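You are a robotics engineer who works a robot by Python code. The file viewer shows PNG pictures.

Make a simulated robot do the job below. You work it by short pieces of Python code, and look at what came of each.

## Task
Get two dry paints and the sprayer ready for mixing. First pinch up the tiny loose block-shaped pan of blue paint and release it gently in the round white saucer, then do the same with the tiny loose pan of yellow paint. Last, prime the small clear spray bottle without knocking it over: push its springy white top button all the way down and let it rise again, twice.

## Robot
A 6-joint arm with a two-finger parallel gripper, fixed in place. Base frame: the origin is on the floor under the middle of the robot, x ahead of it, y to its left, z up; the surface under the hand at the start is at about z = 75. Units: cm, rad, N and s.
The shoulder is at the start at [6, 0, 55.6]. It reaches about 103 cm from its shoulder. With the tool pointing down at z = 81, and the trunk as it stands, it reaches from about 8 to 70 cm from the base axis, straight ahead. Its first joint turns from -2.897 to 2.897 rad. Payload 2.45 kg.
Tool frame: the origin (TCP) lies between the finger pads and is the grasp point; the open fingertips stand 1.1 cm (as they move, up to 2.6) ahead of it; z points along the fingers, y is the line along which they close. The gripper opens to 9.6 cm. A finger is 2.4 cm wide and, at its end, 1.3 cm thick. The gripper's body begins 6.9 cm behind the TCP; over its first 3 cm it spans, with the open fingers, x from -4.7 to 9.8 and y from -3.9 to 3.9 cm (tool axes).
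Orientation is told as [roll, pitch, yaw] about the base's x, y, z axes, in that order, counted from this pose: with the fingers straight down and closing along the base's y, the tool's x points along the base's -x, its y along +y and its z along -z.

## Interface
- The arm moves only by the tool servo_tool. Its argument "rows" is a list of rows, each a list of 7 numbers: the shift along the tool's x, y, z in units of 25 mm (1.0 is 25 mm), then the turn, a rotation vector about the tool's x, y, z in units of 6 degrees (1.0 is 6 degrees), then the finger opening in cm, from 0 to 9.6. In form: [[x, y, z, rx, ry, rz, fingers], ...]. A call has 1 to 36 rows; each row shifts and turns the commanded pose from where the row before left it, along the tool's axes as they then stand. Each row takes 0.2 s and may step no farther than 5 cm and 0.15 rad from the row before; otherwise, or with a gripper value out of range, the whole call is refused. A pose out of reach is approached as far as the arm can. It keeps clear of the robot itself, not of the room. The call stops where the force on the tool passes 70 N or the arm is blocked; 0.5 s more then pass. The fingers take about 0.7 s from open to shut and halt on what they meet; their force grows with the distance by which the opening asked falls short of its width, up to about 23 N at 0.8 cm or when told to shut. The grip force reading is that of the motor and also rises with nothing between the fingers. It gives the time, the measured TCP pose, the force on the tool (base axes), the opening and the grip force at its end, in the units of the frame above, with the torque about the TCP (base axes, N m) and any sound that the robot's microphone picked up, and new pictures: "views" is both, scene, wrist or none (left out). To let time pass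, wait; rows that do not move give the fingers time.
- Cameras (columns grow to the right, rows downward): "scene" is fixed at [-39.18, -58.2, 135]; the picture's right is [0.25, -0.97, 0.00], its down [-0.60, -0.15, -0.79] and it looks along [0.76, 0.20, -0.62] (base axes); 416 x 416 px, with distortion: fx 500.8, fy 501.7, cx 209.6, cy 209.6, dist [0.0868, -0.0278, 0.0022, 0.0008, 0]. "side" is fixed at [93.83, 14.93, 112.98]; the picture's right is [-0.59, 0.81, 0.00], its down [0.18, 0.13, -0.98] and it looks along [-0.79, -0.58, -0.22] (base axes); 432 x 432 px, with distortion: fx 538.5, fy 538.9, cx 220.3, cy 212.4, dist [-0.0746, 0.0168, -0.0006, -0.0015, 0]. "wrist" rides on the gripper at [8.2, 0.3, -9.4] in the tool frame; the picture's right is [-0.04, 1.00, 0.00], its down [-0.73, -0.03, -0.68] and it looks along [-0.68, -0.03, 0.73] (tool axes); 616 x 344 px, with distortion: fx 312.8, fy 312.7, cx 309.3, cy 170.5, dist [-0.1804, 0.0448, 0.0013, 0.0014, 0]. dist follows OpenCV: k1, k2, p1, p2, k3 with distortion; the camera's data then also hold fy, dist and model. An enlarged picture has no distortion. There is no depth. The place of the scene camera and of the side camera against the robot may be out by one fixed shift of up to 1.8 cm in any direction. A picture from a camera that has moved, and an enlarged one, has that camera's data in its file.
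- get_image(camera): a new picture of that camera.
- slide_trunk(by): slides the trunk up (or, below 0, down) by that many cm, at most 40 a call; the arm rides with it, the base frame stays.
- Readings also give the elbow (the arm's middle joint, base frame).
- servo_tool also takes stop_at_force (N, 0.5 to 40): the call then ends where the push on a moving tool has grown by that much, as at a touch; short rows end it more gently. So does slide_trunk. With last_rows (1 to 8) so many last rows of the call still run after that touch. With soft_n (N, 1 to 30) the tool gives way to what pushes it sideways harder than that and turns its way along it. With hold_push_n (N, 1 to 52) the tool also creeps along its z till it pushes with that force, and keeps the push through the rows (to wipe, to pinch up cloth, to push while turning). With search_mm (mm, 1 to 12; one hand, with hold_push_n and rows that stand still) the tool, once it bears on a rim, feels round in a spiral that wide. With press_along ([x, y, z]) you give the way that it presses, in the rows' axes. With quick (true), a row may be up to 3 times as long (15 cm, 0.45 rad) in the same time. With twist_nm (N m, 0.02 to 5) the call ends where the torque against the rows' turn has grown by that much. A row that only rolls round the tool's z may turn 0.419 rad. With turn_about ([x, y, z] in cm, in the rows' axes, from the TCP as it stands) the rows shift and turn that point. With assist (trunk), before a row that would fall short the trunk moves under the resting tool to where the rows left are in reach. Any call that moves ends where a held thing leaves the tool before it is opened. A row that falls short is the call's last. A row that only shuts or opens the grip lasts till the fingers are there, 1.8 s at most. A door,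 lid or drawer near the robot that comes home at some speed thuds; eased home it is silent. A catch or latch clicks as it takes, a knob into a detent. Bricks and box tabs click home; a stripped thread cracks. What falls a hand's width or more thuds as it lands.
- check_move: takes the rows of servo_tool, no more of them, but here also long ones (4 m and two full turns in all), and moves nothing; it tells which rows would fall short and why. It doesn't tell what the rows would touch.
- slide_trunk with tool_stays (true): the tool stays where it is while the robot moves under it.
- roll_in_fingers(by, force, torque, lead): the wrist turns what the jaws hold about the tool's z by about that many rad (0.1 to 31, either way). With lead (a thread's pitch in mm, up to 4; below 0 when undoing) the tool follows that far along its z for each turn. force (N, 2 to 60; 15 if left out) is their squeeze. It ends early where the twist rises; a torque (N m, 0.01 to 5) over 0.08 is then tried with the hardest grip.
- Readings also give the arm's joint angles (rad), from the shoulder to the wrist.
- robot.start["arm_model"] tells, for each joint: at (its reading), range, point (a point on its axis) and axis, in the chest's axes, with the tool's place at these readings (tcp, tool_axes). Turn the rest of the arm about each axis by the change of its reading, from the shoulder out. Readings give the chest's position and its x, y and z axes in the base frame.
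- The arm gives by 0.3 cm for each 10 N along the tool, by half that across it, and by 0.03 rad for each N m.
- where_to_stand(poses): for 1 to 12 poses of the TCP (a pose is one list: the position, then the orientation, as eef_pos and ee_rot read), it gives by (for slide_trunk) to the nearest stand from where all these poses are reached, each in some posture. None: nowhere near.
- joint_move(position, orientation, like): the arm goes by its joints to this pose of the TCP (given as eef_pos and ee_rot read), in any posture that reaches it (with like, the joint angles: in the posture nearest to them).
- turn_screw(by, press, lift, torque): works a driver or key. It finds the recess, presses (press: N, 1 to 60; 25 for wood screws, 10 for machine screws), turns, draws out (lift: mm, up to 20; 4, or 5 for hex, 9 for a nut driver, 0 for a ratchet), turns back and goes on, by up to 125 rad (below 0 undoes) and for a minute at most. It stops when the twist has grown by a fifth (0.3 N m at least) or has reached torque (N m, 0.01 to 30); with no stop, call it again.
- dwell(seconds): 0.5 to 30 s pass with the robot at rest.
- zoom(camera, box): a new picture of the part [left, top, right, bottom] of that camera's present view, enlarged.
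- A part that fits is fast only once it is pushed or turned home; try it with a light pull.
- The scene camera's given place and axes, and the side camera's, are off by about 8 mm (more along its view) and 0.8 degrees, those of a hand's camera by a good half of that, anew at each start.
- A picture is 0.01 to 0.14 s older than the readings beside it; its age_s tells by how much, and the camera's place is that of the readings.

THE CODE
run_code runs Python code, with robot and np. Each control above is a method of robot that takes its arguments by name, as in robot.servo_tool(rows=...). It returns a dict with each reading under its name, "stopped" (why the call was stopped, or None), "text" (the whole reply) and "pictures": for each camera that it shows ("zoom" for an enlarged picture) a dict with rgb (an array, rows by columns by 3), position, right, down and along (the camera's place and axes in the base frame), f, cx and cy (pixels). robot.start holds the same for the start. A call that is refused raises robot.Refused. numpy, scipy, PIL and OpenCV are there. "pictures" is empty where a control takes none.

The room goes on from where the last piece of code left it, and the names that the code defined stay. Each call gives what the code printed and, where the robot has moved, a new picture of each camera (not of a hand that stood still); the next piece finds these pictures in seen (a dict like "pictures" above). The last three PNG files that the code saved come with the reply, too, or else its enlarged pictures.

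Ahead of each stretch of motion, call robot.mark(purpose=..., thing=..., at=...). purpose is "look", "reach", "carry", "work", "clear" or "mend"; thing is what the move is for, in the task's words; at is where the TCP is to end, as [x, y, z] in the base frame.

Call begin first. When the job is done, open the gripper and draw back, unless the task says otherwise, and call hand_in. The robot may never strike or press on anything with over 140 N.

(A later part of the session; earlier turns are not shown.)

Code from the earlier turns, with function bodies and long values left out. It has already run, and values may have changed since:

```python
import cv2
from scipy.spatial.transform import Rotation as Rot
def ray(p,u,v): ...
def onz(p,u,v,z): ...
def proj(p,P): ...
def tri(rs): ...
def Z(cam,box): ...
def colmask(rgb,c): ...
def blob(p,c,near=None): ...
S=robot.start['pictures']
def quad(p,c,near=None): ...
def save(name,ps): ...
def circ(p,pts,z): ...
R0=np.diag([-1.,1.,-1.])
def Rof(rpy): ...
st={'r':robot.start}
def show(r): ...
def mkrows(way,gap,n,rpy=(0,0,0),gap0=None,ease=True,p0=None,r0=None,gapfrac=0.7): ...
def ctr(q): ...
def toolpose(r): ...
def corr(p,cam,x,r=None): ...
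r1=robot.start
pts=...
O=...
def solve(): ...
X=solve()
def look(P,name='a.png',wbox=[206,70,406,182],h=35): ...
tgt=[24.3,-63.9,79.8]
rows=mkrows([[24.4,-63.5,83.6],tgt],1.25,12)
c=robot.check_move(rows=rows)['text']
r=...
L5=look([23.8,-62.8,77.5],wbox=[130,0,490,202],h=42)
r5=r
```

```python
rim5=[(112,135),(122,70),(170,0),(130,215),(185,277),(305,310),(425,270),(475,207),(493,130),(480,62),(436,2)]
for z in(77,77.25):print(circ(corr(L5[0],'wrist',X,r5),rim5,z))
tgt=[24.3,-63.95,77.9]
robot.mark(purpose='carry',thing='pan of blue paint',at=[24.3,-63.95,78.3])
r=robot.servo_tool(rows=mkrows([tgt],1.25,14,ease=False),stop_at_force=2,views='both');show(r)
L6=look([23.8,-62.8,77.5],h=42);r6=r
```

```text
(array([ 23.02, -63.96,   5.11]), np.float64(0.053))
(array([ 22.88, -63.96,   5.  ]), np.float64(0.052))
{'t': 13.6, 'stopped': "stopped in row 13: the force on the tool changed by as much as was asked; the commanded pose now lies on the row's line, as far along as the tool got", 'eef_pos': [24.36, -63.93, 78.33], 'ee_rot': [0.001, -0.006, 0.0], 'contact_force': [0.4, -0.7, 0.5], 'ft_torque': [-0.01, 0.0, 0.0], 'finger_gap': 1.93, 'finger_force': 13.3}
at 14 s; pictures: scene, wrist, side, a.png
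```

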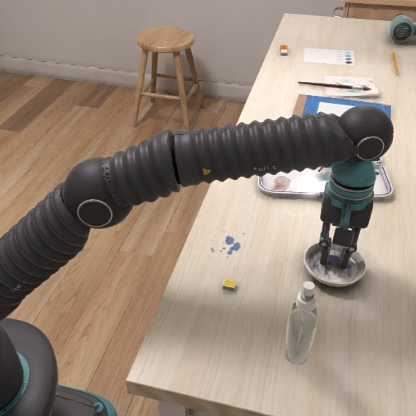

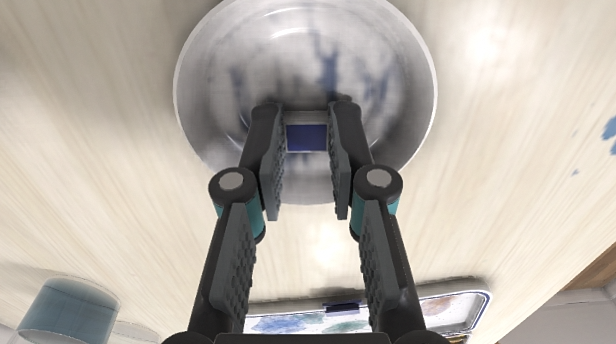

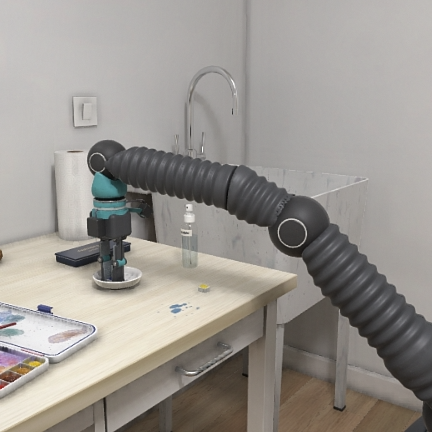

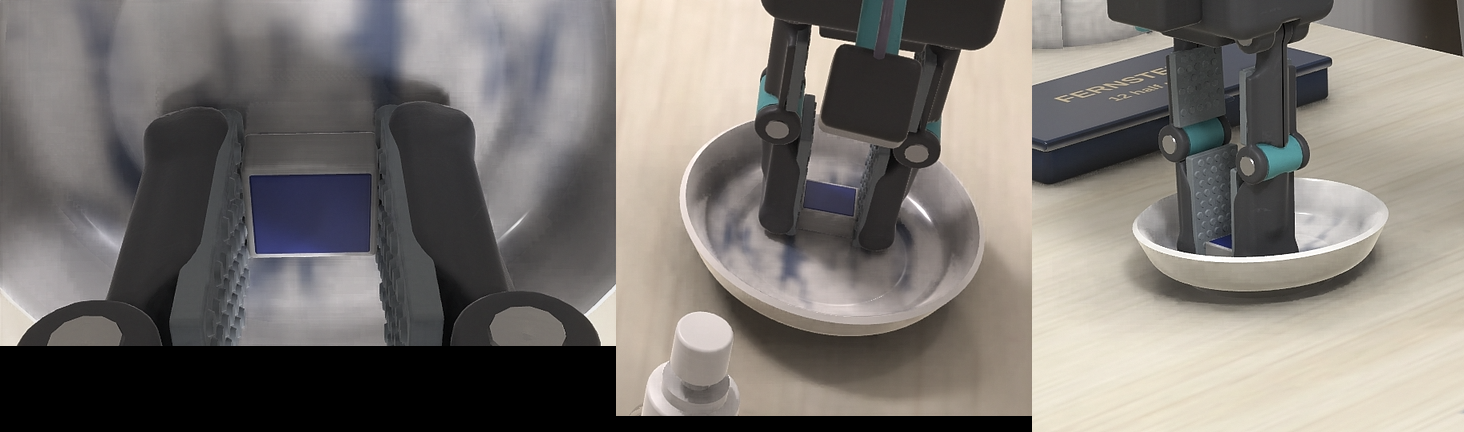

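```python
p=np.array(r['eef_pos'])
robot.mark(purpose='clear',thing='pan of blue paint',at=[p[0],p[1],81.0])
r=robot.servo_tool(rows=[[0,0,0,0,0,0,2.8]]);show(r)
p=np.array(r['eef_pos'])
tgt=[15.1,-48.0,80.6]
rows=mkrows([p+[0,0,4],p+[0,0,5.5],p+[-1,2,6],[15.1,-48,85],tgt],2.8,16)
c=robot.check_move(rows=rows)['text'];print(c)
print((p+np.cumsum(np.array(rows)[:,:3]*2.5,0)@R0).round(1))
if 'every' in c and r['finger_gap']>2.5:
    robot.mark(purpose='reach',thing='pan of yellow paint',at=[15.1,-48.0,77.75])
    r=robot.servo_tool(rows=rows,views='both');show(r)
L7=look([15.6,-47,78],wbox=[206,50,406,162]);r7=r
qq=quad(L7[0],'yellow');W=np.array([onz(corr(L7[0],'wrist',X,r7),*u,75.86) for u in qq]);e=np.roll(W,-1,0)-W
print(W.mean(0),np.degrees(np.arctan2(e[:,1],e[:,0])))
save('s.png',[Z('scene',[295,225,375,305]),Z('side',[82,242,154,314])])
```

```text
{'t': 14.6, 'stopped': None, 'eef_pos': [24.35, -63.95, 78.3], 'ee_rot': [0.001, -0.004, 0.0], 'contact_force': [0.5, -0.5, 0.1], 'ft_torque': [-0.03, 0.03, -0.04], 'finger_gap': 2.83, 'finger_force': 0.0}
mean force: [0.11, 0.02, 0.28]
every row is in reach
[[ 24.4 -63.9  78.5]
 [ 24.4 -63.9  79.2]
 [ 24.3 -63.9  80.3]
 [ 24.2 -63.6  81.7]
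 [ 23.6 -62.6  82.9]
 [ 22.7 -60.9  83.5]
 [ 21.6 -59.   83.8]
 [ 20.4 -57.1  83.9]
 [ 19.3 -55.1  83.8]
 [ 18.2 -53.2  83.6]
 [ 17.2 -51.5  83.3]
 [ 16.3 -50.   82.8]
 [ 15.7 -48.9  82.2]
 [ 15.3 -48.2  81.4]
 [ 15.1 -48.   80.8]
 [ 15.1 -48.   80.6]]
{'t': 18.1, 'stopped': None, 'eef_pos': [14.93, -47.92, 80.57], 'ee_rot': [-0.002, 0.002, 0.0], 'contact_force': [0.3, -1.1, -0.7], 'ft_torque': [0.01, -0.01, 0.06], 'finger_gap': 2.83, 'finger_force': 0.0}
[ 15.09291084 -48.07635183  75.86      ] [  -0.8915009    89.78208993 -178.28521869 -140.51137116]
at 18 s; pictures: scene, wrist, side, a.png, s.png
```

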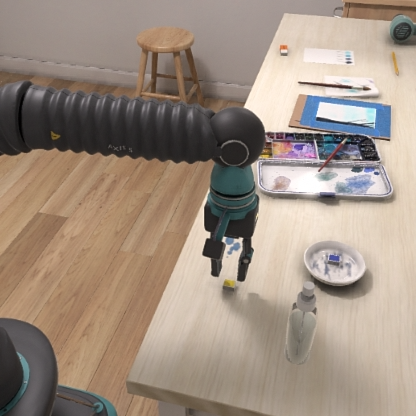

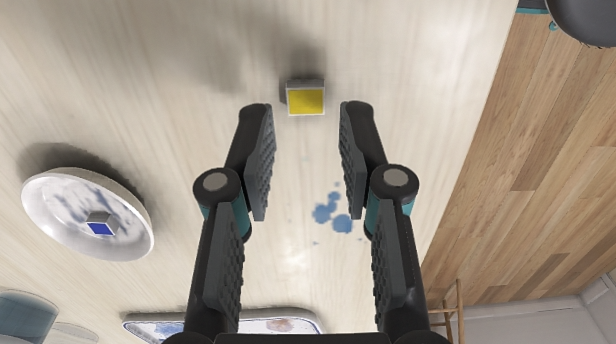

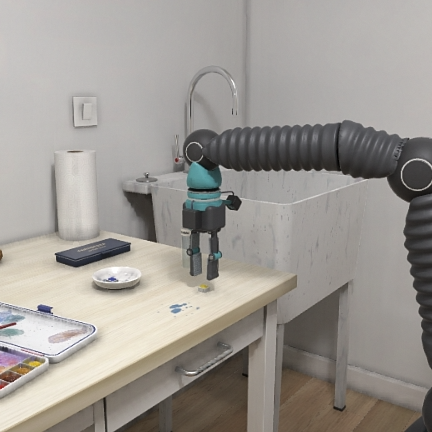

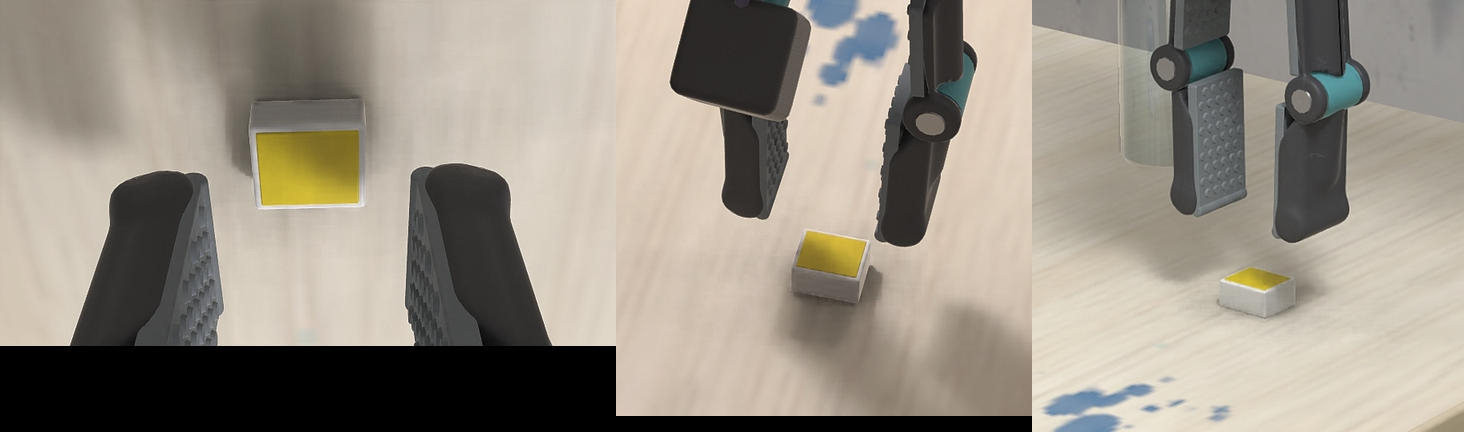

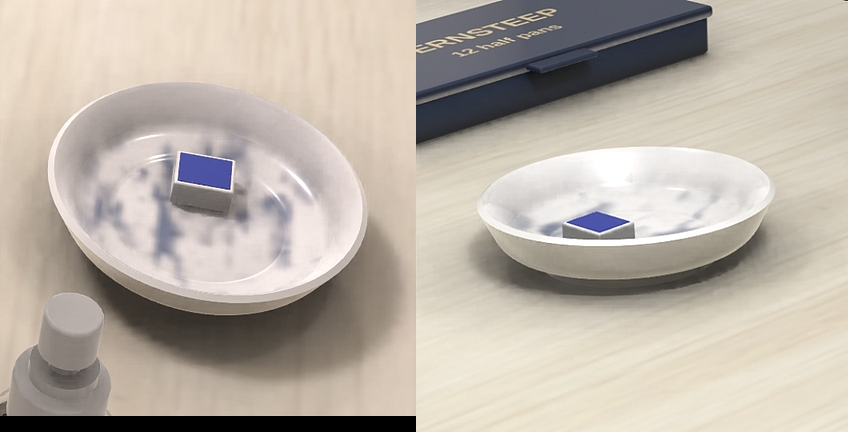

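```python
tgt=[15.1,-48.02,77.82]
robot.mark(purpose='reach',thing='pan of yellow paint',at=tgt)
r=robot.servo_tool(rows=mkrows([tgt],2.8,7),stop_at_force=4);show(r)
if r['stopped'] is None:
    r=robot.servo_tool(rows=[[0,0,0,0,0,0,1.25]]);show(r)
L8=look([15.6,-47,77.5]);r8=r
a=Z('scene',[295,225,375,305]);b=Z('side',[82,242,154,314])
print('blue now',tri([ray(corr(a,'scene',X),*ctr(quad(a,'blue'))),ray(corr(b,'side',X),*ctr(quad(b,'blue')))]))
```

```text
{'t': 20.1, 'stopped': None, 'eef_pos': [15.1, -48.09, 77.92], 'ee_rot': [-0.002, 0.002, 0.0], 'contact_force': [-0.6, 0.8, -0.5], 'ft_torque': [-0.01, -0.01, 0.03], 'finger_gap': 2.83, 'finger_force': 0.0}
{'t': 21.5, 'stopped': None, 'eef_pos': [15.09, -48.1, 77.9], 'ee_rot': [-0.001, -0.003, -0.002], 'contact_force': [-0.1, -0.5, -0.4], 'ft_torque': [0.0, -0.01, 0.01], 'finger_gap': 1.91, 'finger_force': 13.5}
mean force: [-0.09, 0.08, 0.14]
blue now (array([ 24.66455493, -63.91179569,  76.66065724]), [0.07359645910437163, 0.0735964591043756])
at 22 s; pictures: scene, wrist, side, a.png
```

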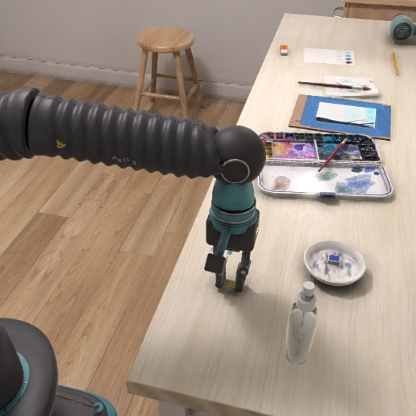

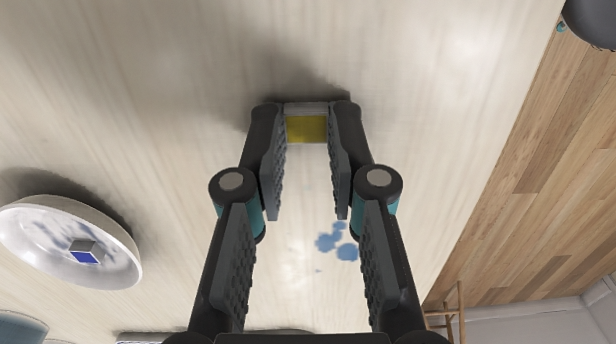

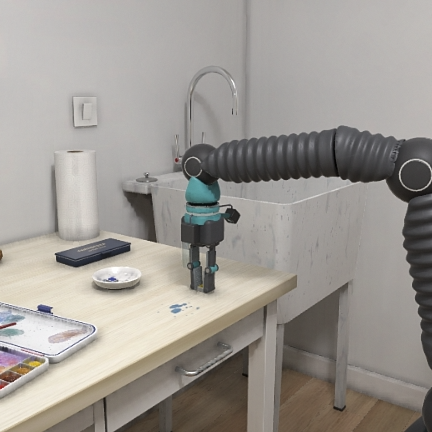

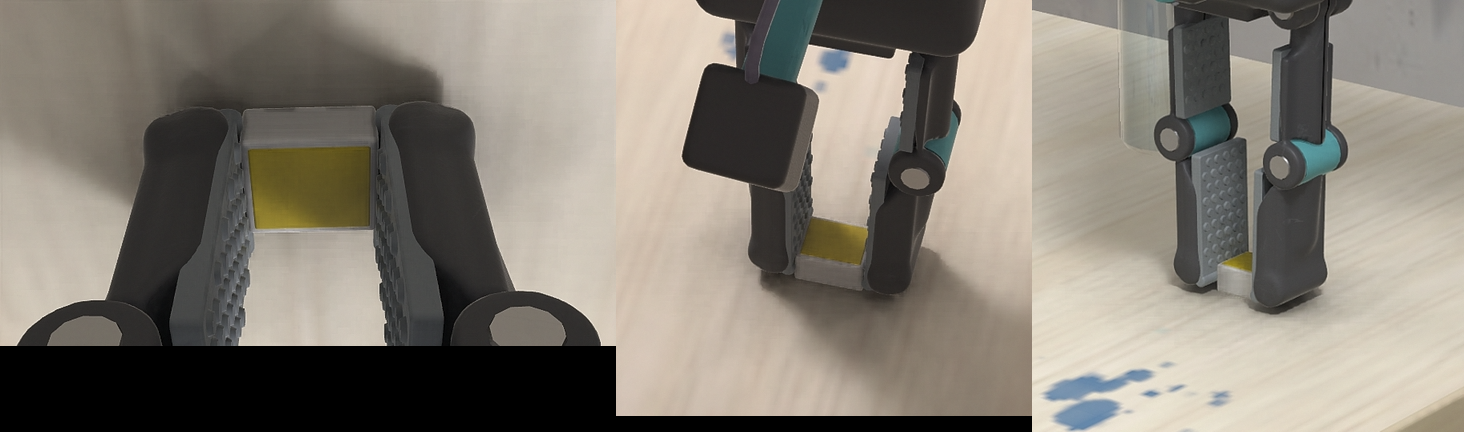

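```python
p=np.array(r['eef_pos'])
tgt=[21.95,-63.9,80.0]
rows=mkrows([p+[0,0,4],p+[0,0,6],[21.95,-62,85],[21.95,-63.9,83.5],tgt],1.25,17)
c=robot.check_move(rows=rows)['text'];print(c)
print((p+np.cumsum(np.array(rows)[:,:3]*2.5,0)@R0).round(1))
if 'every' in c:
    robot.mark(purpose='carry',thing='pan of yellow paint',at=[21.95,-63.9,78.5])
    r=robot.servo_tool(rows=rows,views='both');show(r)
L9=look([23.8,-62.8,77.5],wbox=[130,0,490,202],h=42);r9=r
```

```text
every row is in reach
[[ 15.1 -48.1  78.1]
 [ 15.1 -48.1  78.7]
 [ 15.1 -48.2  79.6]
 [ 15.3 -48.6  80.7]
 [ 15.8 -49.6  81.8]
 [ 16.5 -51.   82.5]
 [ 17.3 -52.6  83.1]
 [ 18.1 -54.5  83.4]
 [ 19.  -56.3  83.6]
 [ 19.8 -58.2  83.6]
 [ 20.5 -59.9  83.5]
 [ 21.2 -61.5  83.1]
 [ 21.7 -62.8  82.5]
 [ 21.9 -63.6  81.6]
 [ 22.  -63.8  80.7]
 [ 22.  -63.9  80.2]
 [ 22.  -63.9  80. ]]
{'t': 25.2, 'stopped': None, 'eef_pos': [22.06, -63.78, 79.88], 'ee_rot': [0.001, -0.003, 0.0], 'contact_force': [0.2, 0.2, 0.4], 'ft_torque': [0.0, 0.01, 0.0], 'finger_gap': 1.91, 'finger_force': 13.8}
at 25 s; pictures: scene, wrist, side, a.png
```

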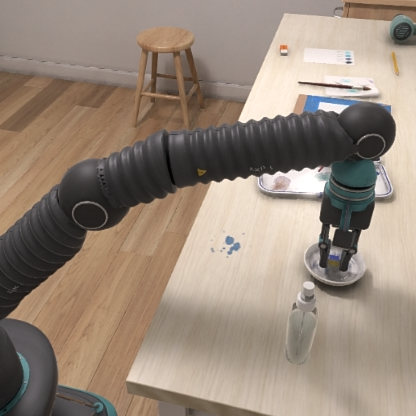

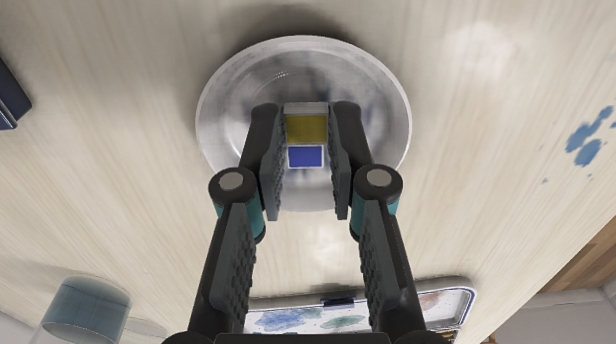

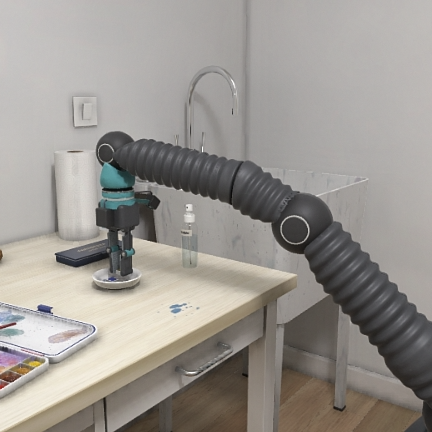

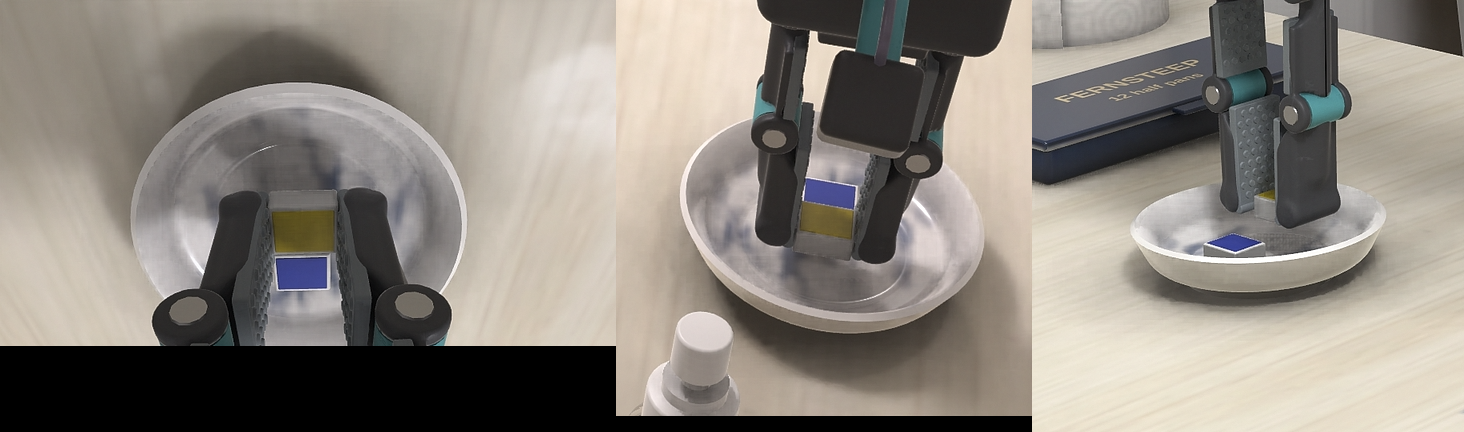

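```python
tgt=[22.03,-63.95,78.15]
robot.mark(purpose='carry',thing='pan of yellow paint',at=[22.03,-63.95,78.5])
r=robot.servo_tool(rows=mkrows([tgt],1.25,13,ease=False),stop_at_force=2,views='both');show(r)
L10=look([23.8,-62.8,77.5],h=42);r10=r
b3=Z('scene',[277,265,337,325]);b4=Z('side',[159,190,219,250])
save('b.png',[cv2.resize(b['rgb'],None,fx=1.7,fy=1.7,interpolation=cv2.INTER_CUBIC) for b in (b3,b4)])
```

```text
{'t': 28.3, 'stopped': "stopped in row 13: the force on the tool changed by as much as was asked; the commanded pose now lies on the row's line, as far along as the tool got", 'eef_pos': [21.95, -63.96, 78.44], 'ee_rot': [0.001, -0.003, 0.0], 'contact_force': [-0.5, 0.5, 0.4], 'ft_torque': [0.0, 0.01, -0.05], 'finger_gap': 1.91, 'finger_force': 13.9}
at 28 s; pictures: scene, wrist, side, a.png, b.png
```

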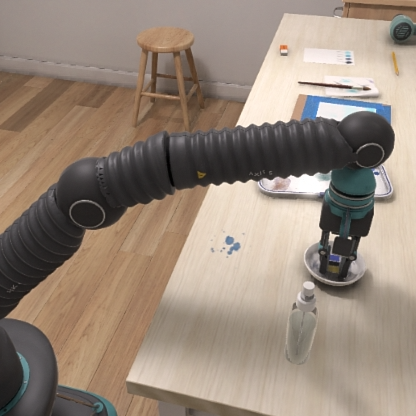

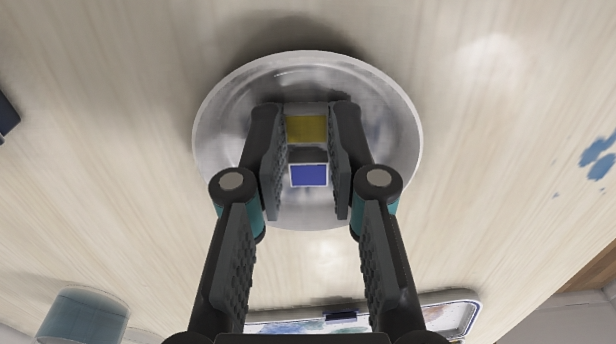

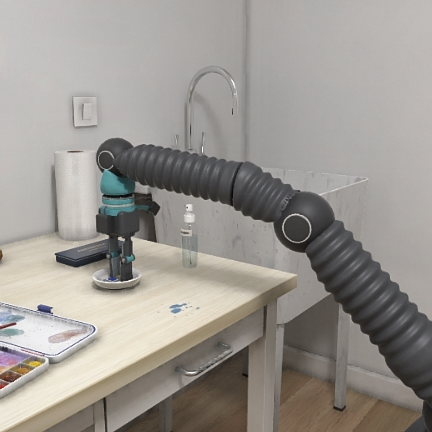

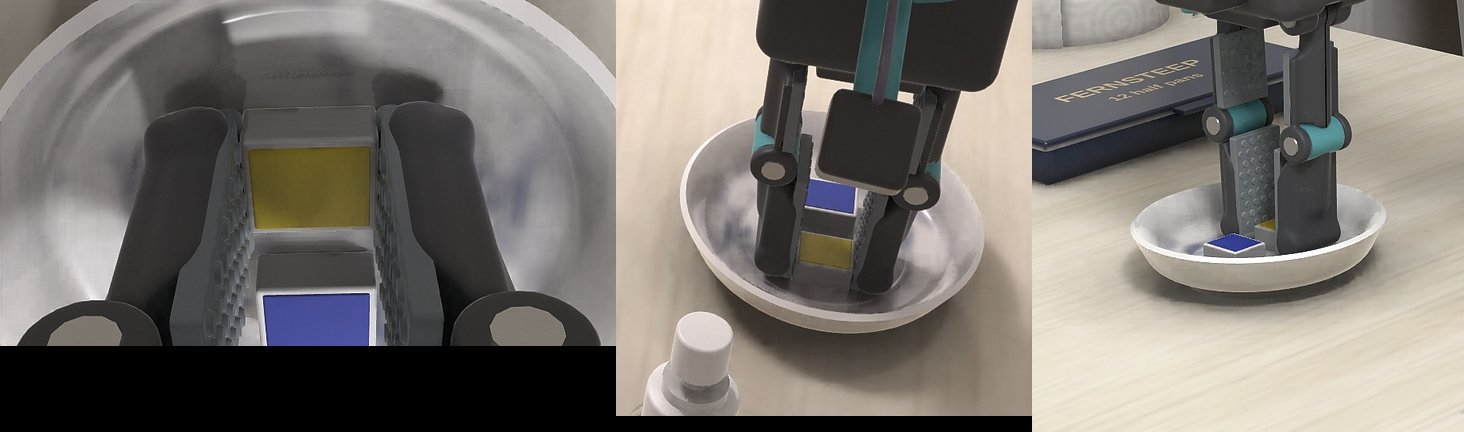

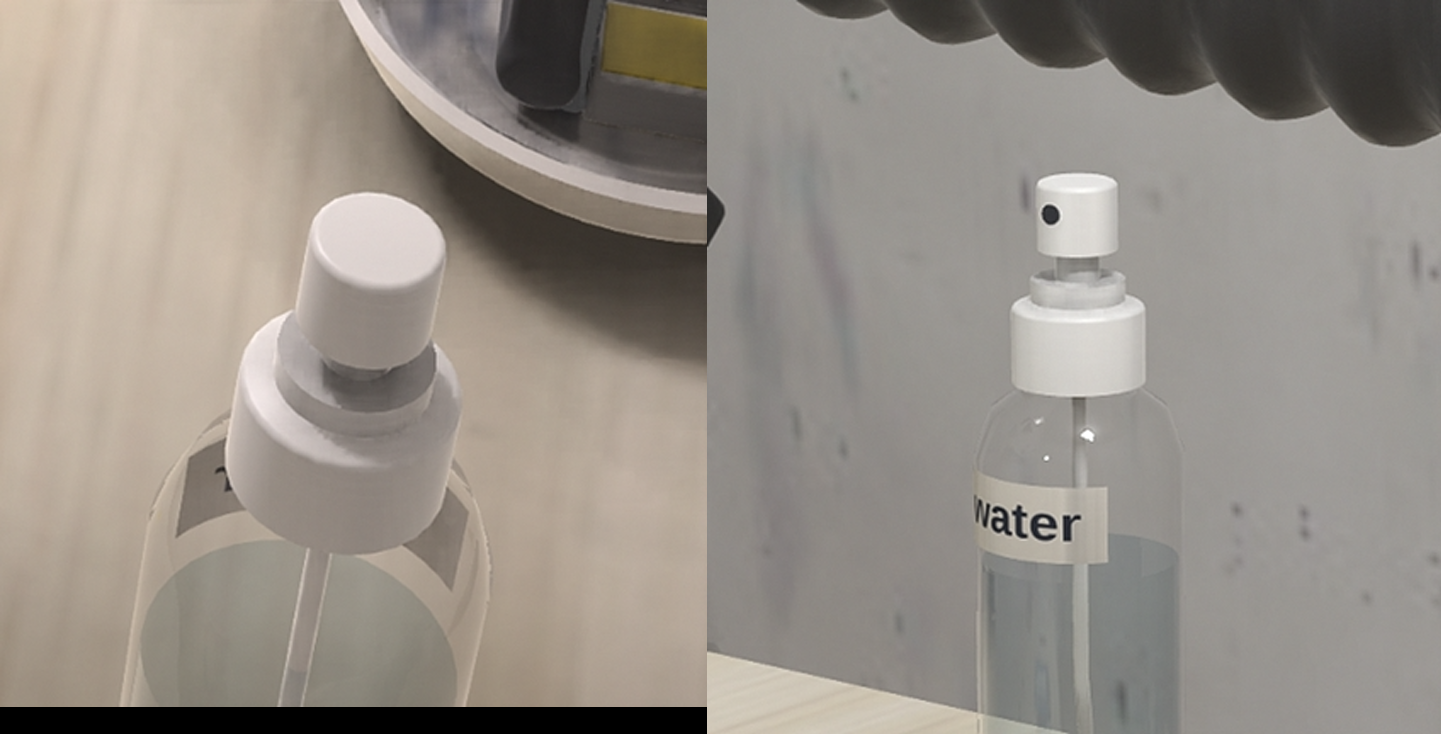

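```python
B,e=tri([ray(corr(b3,'scene',X),378/1.7,241/1.7),ray(corr(b4,'side',X),(1077-707)/1.7,180/1.7)]);print(B,e)
from math import comb
def bez(pts,n):
    pts=np.array(pts,float);k=len(pts)-1;t=np.linspace(0,1,400)
    C=sum(comb(k,i)*((1-t)**(k-i)*t**i)[:,None]*pts[i] for i in range(k+1))
    L=np.r_[0,np.cumsum(np.linalg.norm(np.diff(C,axis=0),axis=1))]
    s=0.5-0.5*np.cos(np.pi*np.arange(1,n+1)/n)
    return np.array([np.interp(s*L[-1],L,C[:,j]) for j in range(3)]).T,s
def torows(P,RP,G):
    p=np.array(st['r']['eef_pos']);Rc=Rof(st['r']['ee_rot']);rows=[]
    for q_,rp,g in zip(P,RP,G):
        Rn=Rof(rp)
        rows.append([float(x) for x in [*(Rc.T@(q_-p)/2.5),*(np.degrees(Rot.from_matrix(Rc.T@Rn).as_rotvec())/6),g]])
        p=q_;Rc=Rn
    return rows
TH=-0.15
Rp=Rof([TH,0,0]);print(Rp)
touch=B-Rp@np.array([0,0.45,2.65]);print('touch',touch)
hover=touch+[0,0,1.5]
def bottlepath():
    p=np.array(st['r']['eef_pos'])
    P,s=bez([p,p+[0,0,4],p+[0,0,7],[20,-58.5,95.5],[11,-58.5,95],hover],22)
    u=np.clip((s-0.09)/0.5,0,1);th=TH*(0.5-0.5*np.cos(np.pi*u))
    G=2.6*(1-np.clip((s-0.2)/0.2,0,1));G[G<1.3]=0
    return P,th,G
P,th,G=bottlepath()
for a,t,g in zip(P,th,G):
    print(a.round(1),round(t,3),round(g,1),round(np.linalg.norm(a-Rof([t,0,0])[:,2]*22.16-[5.92,0,60.96]),1))
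print(robot.check_move(rows=torows(P,[[t,0,0] for t in th],G))['text'])
```

```text
[  5.00859167 -60.03106999  89.2069426 ] [0.02529499372492233, 0.02529499372489484]
[[-1.          0.          0.        ]
 [ 0.          0.98877108 -0.14943813]
 [ 0.         -0.14943813 -0.98877108]]
touch [  5.00859167 -60.08000592  91.89443312]
[ 21.9 -64.   78.6] -0.0 2.6 77.0
[ 21.9 -64.   79. ] -0.0 2.6 77.2
[ 21.9 -63.9  79.7] -0.0 2.6 77.6
[ 21.9 -63.9  80.7] -0.0 2.6 78.0
[ 21.8 -63.8  81.9] -0.002 2.6 78.5
[ 21.7 -63.5  83.2] -0.01 2.6 78.9
[ 21.4 -63.1  84.7] -0.027 2.2 79.1
[ 20.9 -62.6  86.4] -0.053 1.4 79.1
[ 20.1 -62.   88. ] -0.084 0.0 78.9
[ 19.2 -61.3  89.5] -0.115 0.0 78.7
[ 17.9 -60.7  91. ] -0.138 0.0 78.5
[ 16.5 -60.1  92.2] -0.149 0.0 78.5
[ 14.8 -59.7  93.1] -0.15 0.0 78.6
[ 13.  -59.4  93.7] -0.15 0.0 78.7
[ 11.3 -59.3  94. ] -0.15 0.0 78.7
[  9.7 -59.4  94.1] -0.15 0.0 78.6
[  8.3 -59.5  94. ] -0.15 0.0 78.6
[  7.1 -59.6  93.9] -0.15 0.0 78.6
[  6.2 -59.8  93.7] -0.15 0.0 78.6
[  5.5 -59.9  93.5] -0.15 0.0 78.6
[  5.1 -60.   93.4] -0.15 0.0 78.6
[  5.  -60.1  93.4] -0.15 0.0 78.6
every row is in reach
at 28 s; pictures: scene, wrist, side
```

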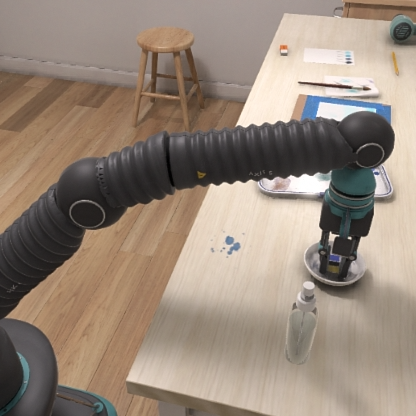

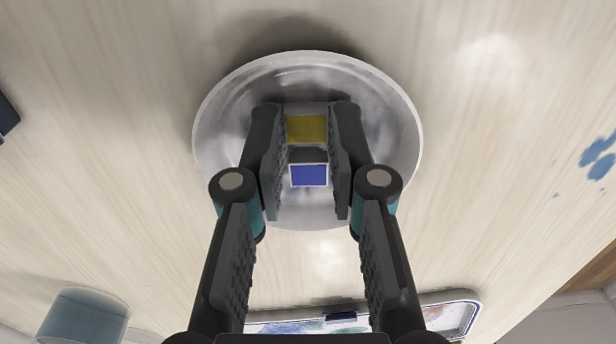

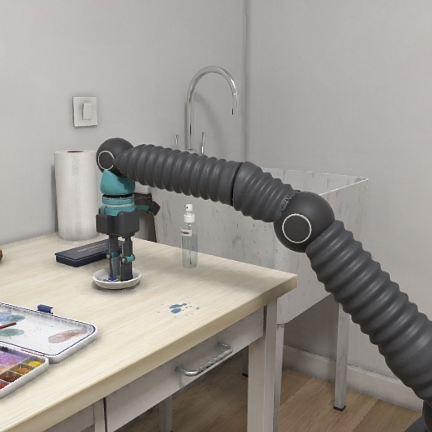

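```python
p=np.array(r['eef_pos'])
robot.mark(purpose='clear',thing='pan of yellow paint',at=[p[0],p[1],82.0])
r=robot.servo_tool(rows=[[0,0,0,0,0,0,2.6]]);show(r)
if r['finger_gap']>2.4:
    P,th,G=bottlepath();G[G<2.55]=0
    robot.mark(purpose='reach',thing='white top button of the spray bottle',at=hover.tolist())
    r=robot.servo_tool(rows=torows(P,[[t,0,0] for t in th],G),views='both');show(r)
L11=look(B+[0.3,1,0.5],h=30);r11=r
save('s.png',[Z('scene',[295,225,375,305]),Z('side',[82,242,154,314])])
```

```text
{'t': 28.9, 'stopped': None, 'eef_pos': [22.1, -64.02, 78.45], 'ee_rot': [-0.002, 0.002, -0.002], 'contact_force': [-0.2, 0.0, 0.3], 'ft_torque': [0.0, -0.01, -0.02], 'finger_gap': 2.64, 'finger_force': 0.1}
mean force: [-0.15, 0.24, 0.38]
{'t': 33.7, 'stopped': None, 'eef_pos': [5.16, -60.02, 93.66], 'ee_rot': [-0.141, 0.0, 0.001], 'contact_force': [0.1, 0.6, 0.1], 'ft_torque': [-0.03, -0.02, 0.0], 'finger_gap': 0.0, 'finger_force': 16.5}
at 34 s; pictures: scene, wrist, side, a.png, s.png
```

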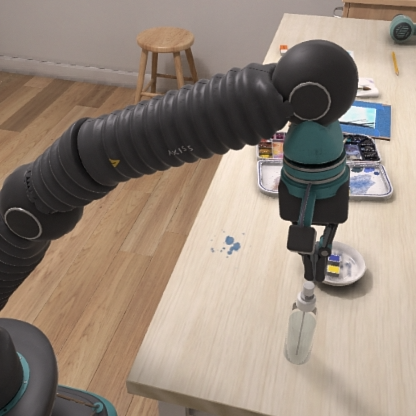

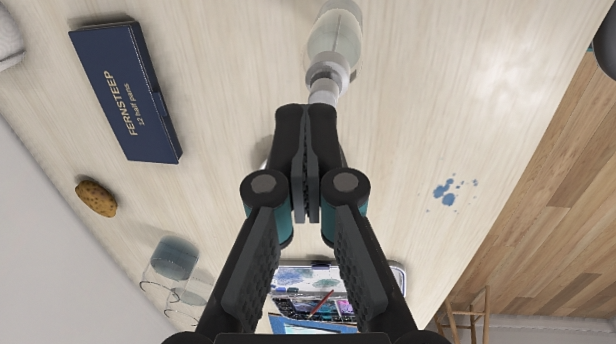

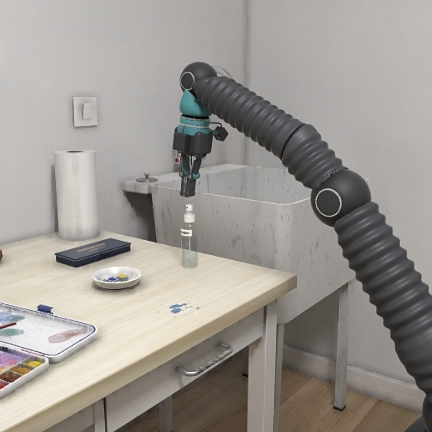

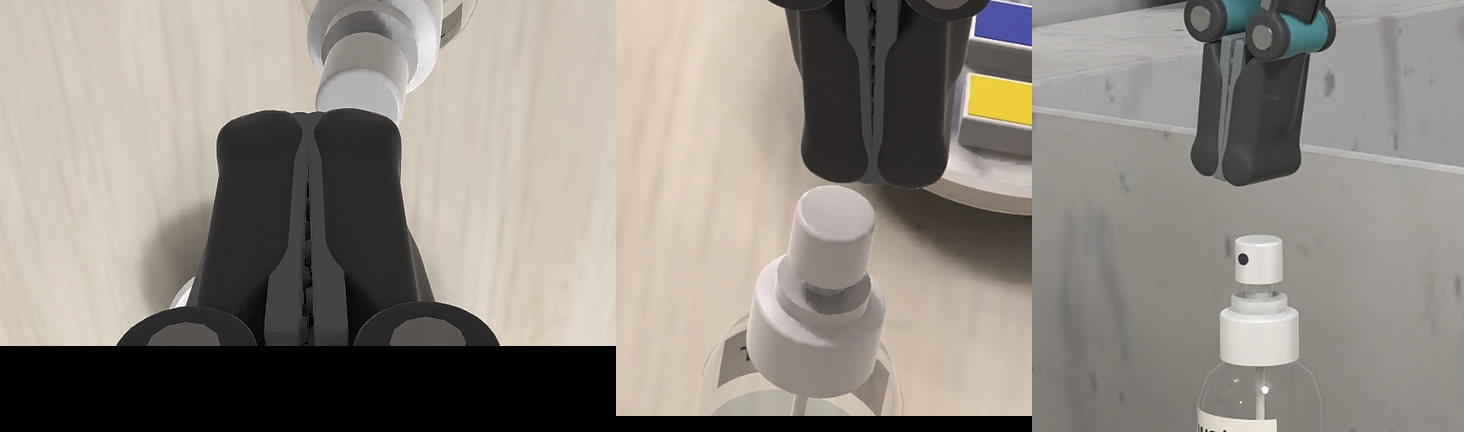

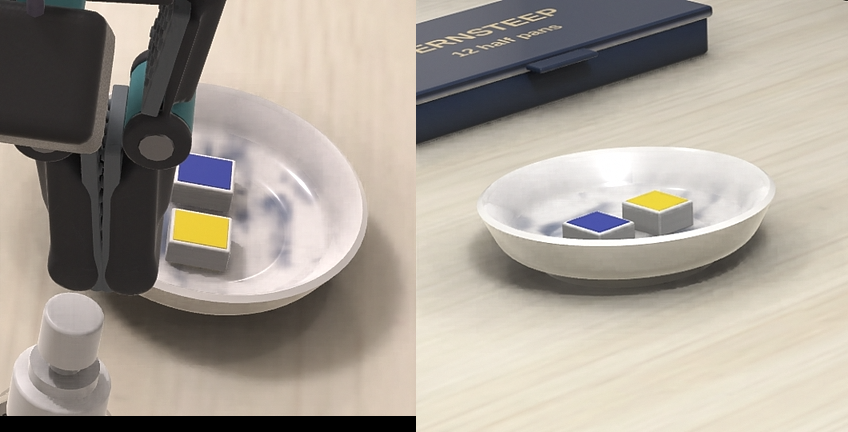

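```python
T,Rt=toolpose(r11)
cw,cs,cd=corr(L11[0],'wrist',X,r11),corr(L11[1],'scene',X),corr(L11[2],'side',X)
for c,off in((cw,0),(cs,616),(cd,1032)):
    print([(proj(c,T+Rt@[dx,0,2.63])+[off,0]).round(0) for dx in(1.15,-1.15)],(proj(c,B)+[off,0]).round(0))
pts['cap3']=[1.3,1.35,-2.1]
O+=[('wrist',L11[0],r11,'btn',None,(359,108),4),
    ('side',L11[2],r11,'cap3',(-1,-1),(1199-1032,21),1.5),('side',L11[2],r11,'cap3',(-1,1),(1261-1032,38),1.5),
    ('wrist',seen['wrist'],r11,'cap3',(1,-1),(264,184),1.5),('wrist',seen['wrist'],r11,'cap3',(1,1),(345,182.5),1.5)]
pts['tip3']=[1.15,0,2.63]
O+=[('scene',L11[1],r11,'tip3',(1,0),(873-616,182),2.5),('side',L11[2],r11,'tip3',(-1,0),(1219-1032,180),2.5),('wrist',L11[0],r11,'tip3',(1,0),(308,114),4)]
try: X2=solve()
except Exception as ex: print(ex)
print(r11['text'])
```

```text
[array([327., 111.]), array([331., 239.])] [366. 106.]
[array([863., 186.]), array([876.,  95.])] [835. 215.]
[array([1269.,  173.]), array([1220.,  184.])] [1258.  238.]
Singular matrix
t: 33.7
eef_pos: [5.16, -60.02, 93.66]
ee_rot: [-0.141, 0.0, 0.001]
contact_force: [0.1, 0.6, 0.1]
ft_torque: [-0.03, -0.02, 0.0]
finger_gap: 0.0
finger_force: 16.5
joint angles: [1.587, 0.525, 0.0, 0.588, 0.002, 1.887, -1.587]
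elbow: [5.97, -24.26, 94.82]
joints allow a turn about the tool's z of: [4.538, -1.396]
trunk travel left (down, up): [-14.5, 0.5]
chest position: [-0.08, -0.0, 60.97]
chest axes: [[1.0, 0.0, 0.0], [0.0, 1.0, 0.0002], [0.0, -0.0002, 1.0]]
at 34 s; pictures: none, as the robot has not moved
```

```python
g=robot.get_image(camera='wrist');print(g['text'],g.keys())
w0=S['wrist'];T0,Rt0=toolpose(r1)
Ct=Rt0.T@(w0['position']-T0);CR=Rt0.T@np.array([w0['right'],w0['down'],w0['along']]).T
def posefrom(w):
    Rt=np.array([w['right'],w['down'],w['along']]).T@CR.T
    Rt=Rot.from_matrix(Rt).as_matrix()
    return {'eef_pos':(w['position']-Rt@Ct).tolist(),'ee_rot':Rot.from_matrix(Rt@R0).as_euler('xyz').tolist()}
now=posefrom(g['pictures']['wrist']);print(now)
T,Rt=toolpose(now)
for c,off in((cw,0),(cs,616),(cd,1032)):
    print([(proj(c,T+Rt@[dx,0,2.63])+[off,0]).round(0) for dx in(1.15,-1.15)],(proj(c,B)+[off,0]).round(0))
print('tip mid',T+Rt@[0,0,2.63],'bump',T+Rt@[0,0.8,2.63],B)
```

```text
taken dict_keys(['stopped', 'text', 'taken', 'pictures'])
{'eef_pos': [4.956072446995261, -60.33218036501623, 93.71800041637948], 'ee_rot': [-0.142392364099373, -0.000522225082474792, -0.00012373688165558117]}
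[array([304.,  99.]), array([310., 230.])] [366. 106.]
[array([881., 196.]), array([893., 104.])] [835. 215.]
[array([1266.,  169.]), array([1217.,  180.])] [1258.  238.]
tip mid [  4.95738582 -60.70540822  91.11461815] bump [  4.95754309 -59.91350478  91.00108883] [  5.00859167 -60.03106999  89.2069426 ]
at 34 s; pictures: none, as the robot has not moved
```

```python
Rpress=Rof([-0.143,0,0])
def vrows(dzs): return [[*map(float,Rpress.T@np.array([0,0,d])/2.5),0,0,0,0] for d in dzs]
robot.mark(purpose='work',thing='white top button of the spray bottle',at=[5.05,-60.15,91.3])
r=robot.servo_tool(rows=vrows([-0.3,-0.4,-0.4,-0.3,-0.2]+[-0.12]*6),stop_at_force=2,views='both');show(r)
def lookb(name='a.png'):
    o=[Z('wrist',[206,20,406,132]),Z('scene',[255,270,355,370]),Z('side',[164,185,214,235]),Z('side',[147,190,231,274])]
    save(name,o);print(posefrom(o[0]));return o
L12=lookb();r12=r
```

```text
{'t': 36.0, 'stopped': "stopped in row 9: the force on the tool changed by as much as was asked; the commanded pose now lies on the row's line, as far along as the tool got", 'eef_pos': [5.04, -60.15, 91.75], 'ee_rot': [-0.141, 0.0, 0.001], 'contact_force': [0.9, 0.3, 1.5], 'ft_torque': [-0.03, 0.0, 0.02], 'finger_gap': 0.0, 'finger_force': 16.7}
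{'eef_pos': [4.951524757877177, -60.25116587814814, 91.8456817868851], 'ee_rot': [-0.142328705431011, -0.0002507518775158868, -0.0013008780976575401]}
at 36 s; pictures: scene, wrist, side, a.png
```

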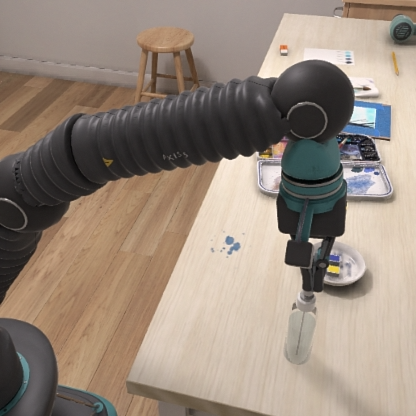

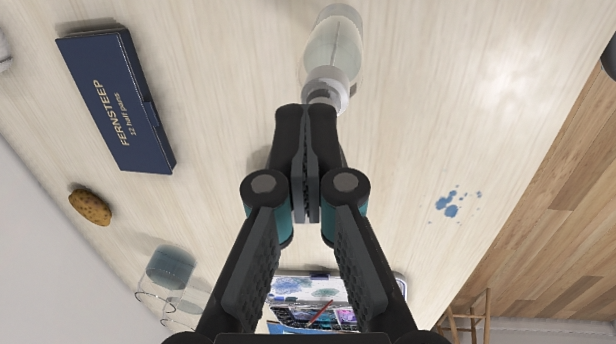

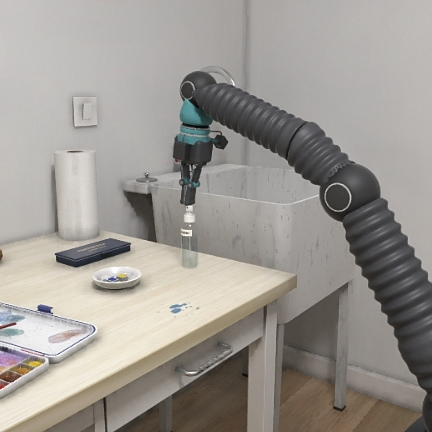

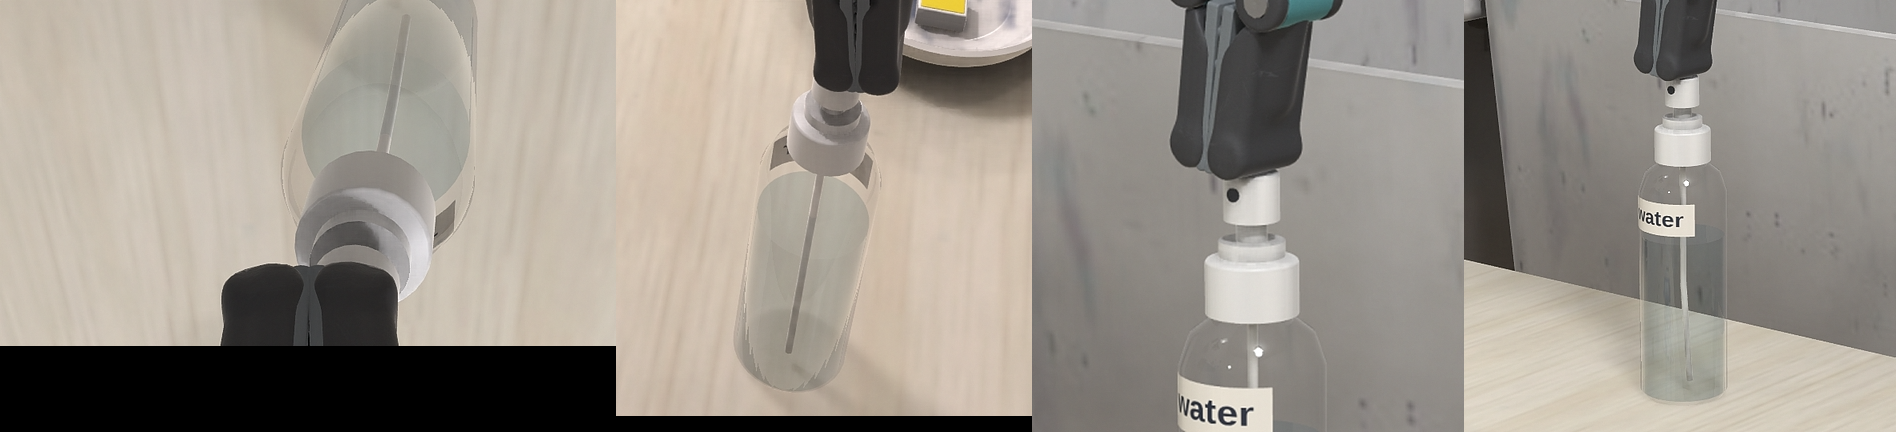

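```python
robot.mark(purpose='work',thing='white top button of the spray bottle',at=[5.05,-60.15,91.2])
r=robot.servo_tool(rows=vrows([-0.15,-0.2,-0.2,-0.15,-0.1]),stop_at_force=25,views='both');show(r);print(r['text'])
L13=lookb();r13=r
```

```text
{'t': 37.3, 'stopped': None, 'eef_pos': [5.05, -60.01, 91.41], 'ee_rot': [-0.148, 0.003, 0.0], 'contact_force': [0.0, -0.6, 11.0], 'ft_torque': [0.0, 0.03, -0.04], 'finger_gap': 0.0, 'finger_force': 16.6}
t: 37.3
eef_pos: [5.05, -60.01, 91.41]
ee_rot: [-0.148, 0.003, 0.0]
contact_force: [0.0, -0.6, 11.0]
ft_torque: [0.0, 0.03, -0.04]
finger_gap: 0.0
finger_force: 16.6
joint angles: [1.588, 0.461, 0.0, 0.764, 0.002, 1.77, -1.587]
elbow: [5.72, -22.05, 96.6]
joints allow a turn about the tool's z of: [4.538, -1.396]
trunk travel left (down, up): [-14.5, 0.5]
chest position: [-0.08, 0.03, 60.97]
chest axes: [[1.0, 0.0, 0.0001], [0.0, 1.0, -0.0002], [-0.0001, 0.0002, 1.0]]
{'eef_pos': [5.00493787486579, -60.1302126827407, 91.35926667340792], 'ee_rot': [-0.1474831796838324, 0.00042052000284908964, -0.001488084947272511]}
at 37 s; pictures: scene, wrist, side, a.png
```

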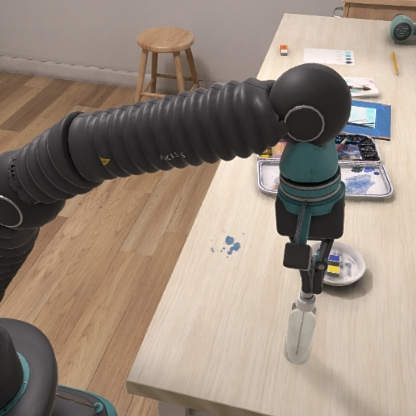

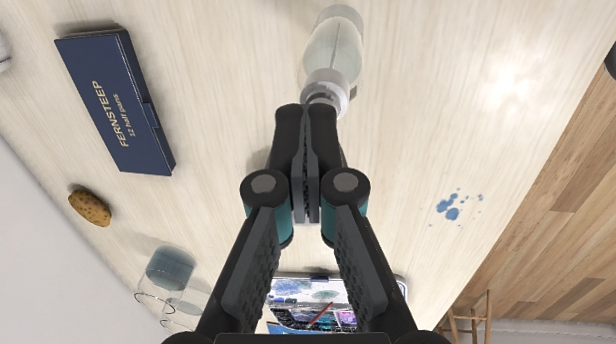

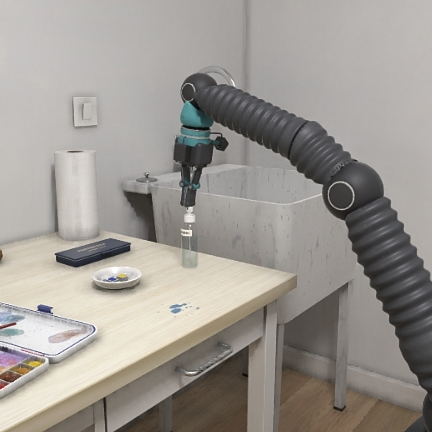

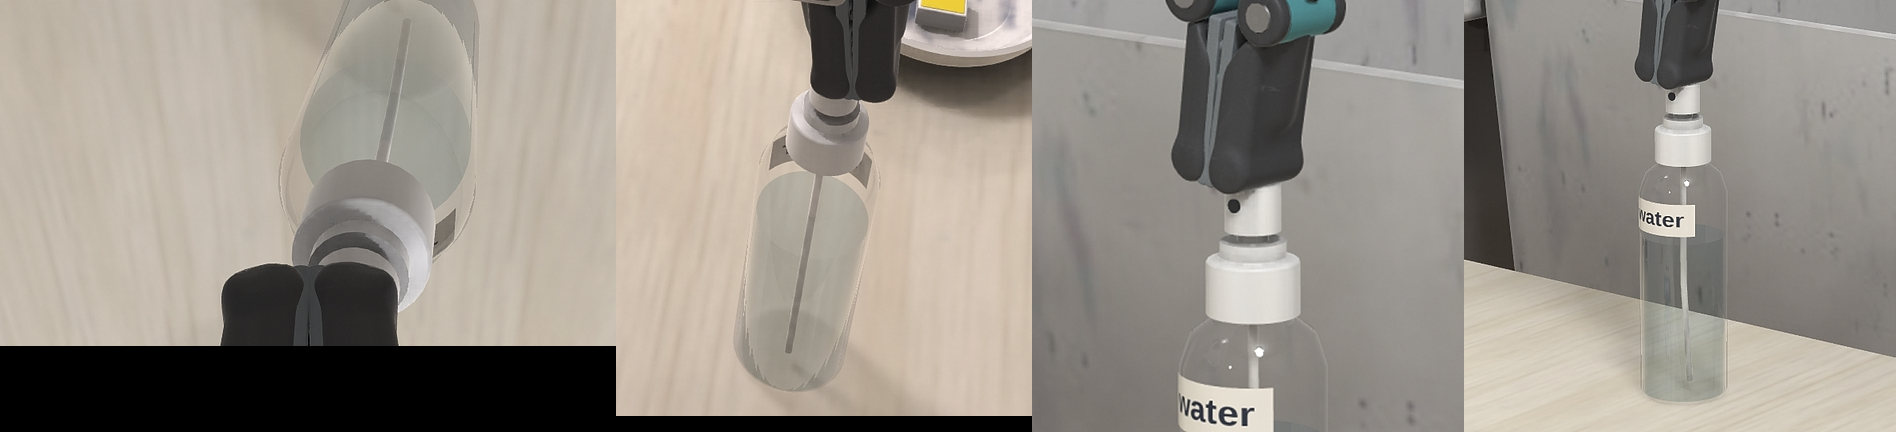

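```python
def vrows(dzs,k=0.07): return [[*map(float,Rpress.T@np.array([0,k*d,d])/2.5),0,0,0,0] for d in dzs]
robot.mark(purpose='work',thing='white top button of the spray bottle',at=[5.05,-60.1,91.1])
r=robot.servo_tool(rows=vrows([-0.2,-0.2,-0.15,-0.1]),stop_at_force=20,views='both');show(r)
L14=lookb();r14=r
def nozzle(p):
    g=p['rgb'].astype(float).mean(2)
    n,l,s,ce=cv2.connectedComponentsWithStats((g<110).astype(np.uint8))
    return [(ce[i].round(1),s[i,4]) for i in range(1,n) if 60<s[i,4]<250 and abs(ce[i][0]-202)<20 and 170<ce[i][1]<240]
print([nozzle(L[2]) for L in(L12,L13,L14)])
```

```text
{'t': 38.5, 'stopped': None, 'eef_pos': [5.02, -60.09, 91.05], 'ee_rot': [-0.153, -0.001, 0.001], 'contact_force': [0.8, -1.5, 17.9], 'ft_torque': [-0.09, 0.02, -0.01], 'finger_gap': 0.0, 'finger_force': 16.8}
{'eef_pos': [4.8289767705478726, -60.0531476321948, 90.92527401183587], 'ee_rot': [-0.1542691248373822, -3.816588813743138e-05, -0.0015399921778977421]}
[[(array([200.4, 194.5]), np.int32(142))], [(array([201.5, 205.3]), np.int32(146))], [(array([203.4, 218. ]), np.int32(149))]]
at 38 s; pictures: scene, wrist, side, a.png
```

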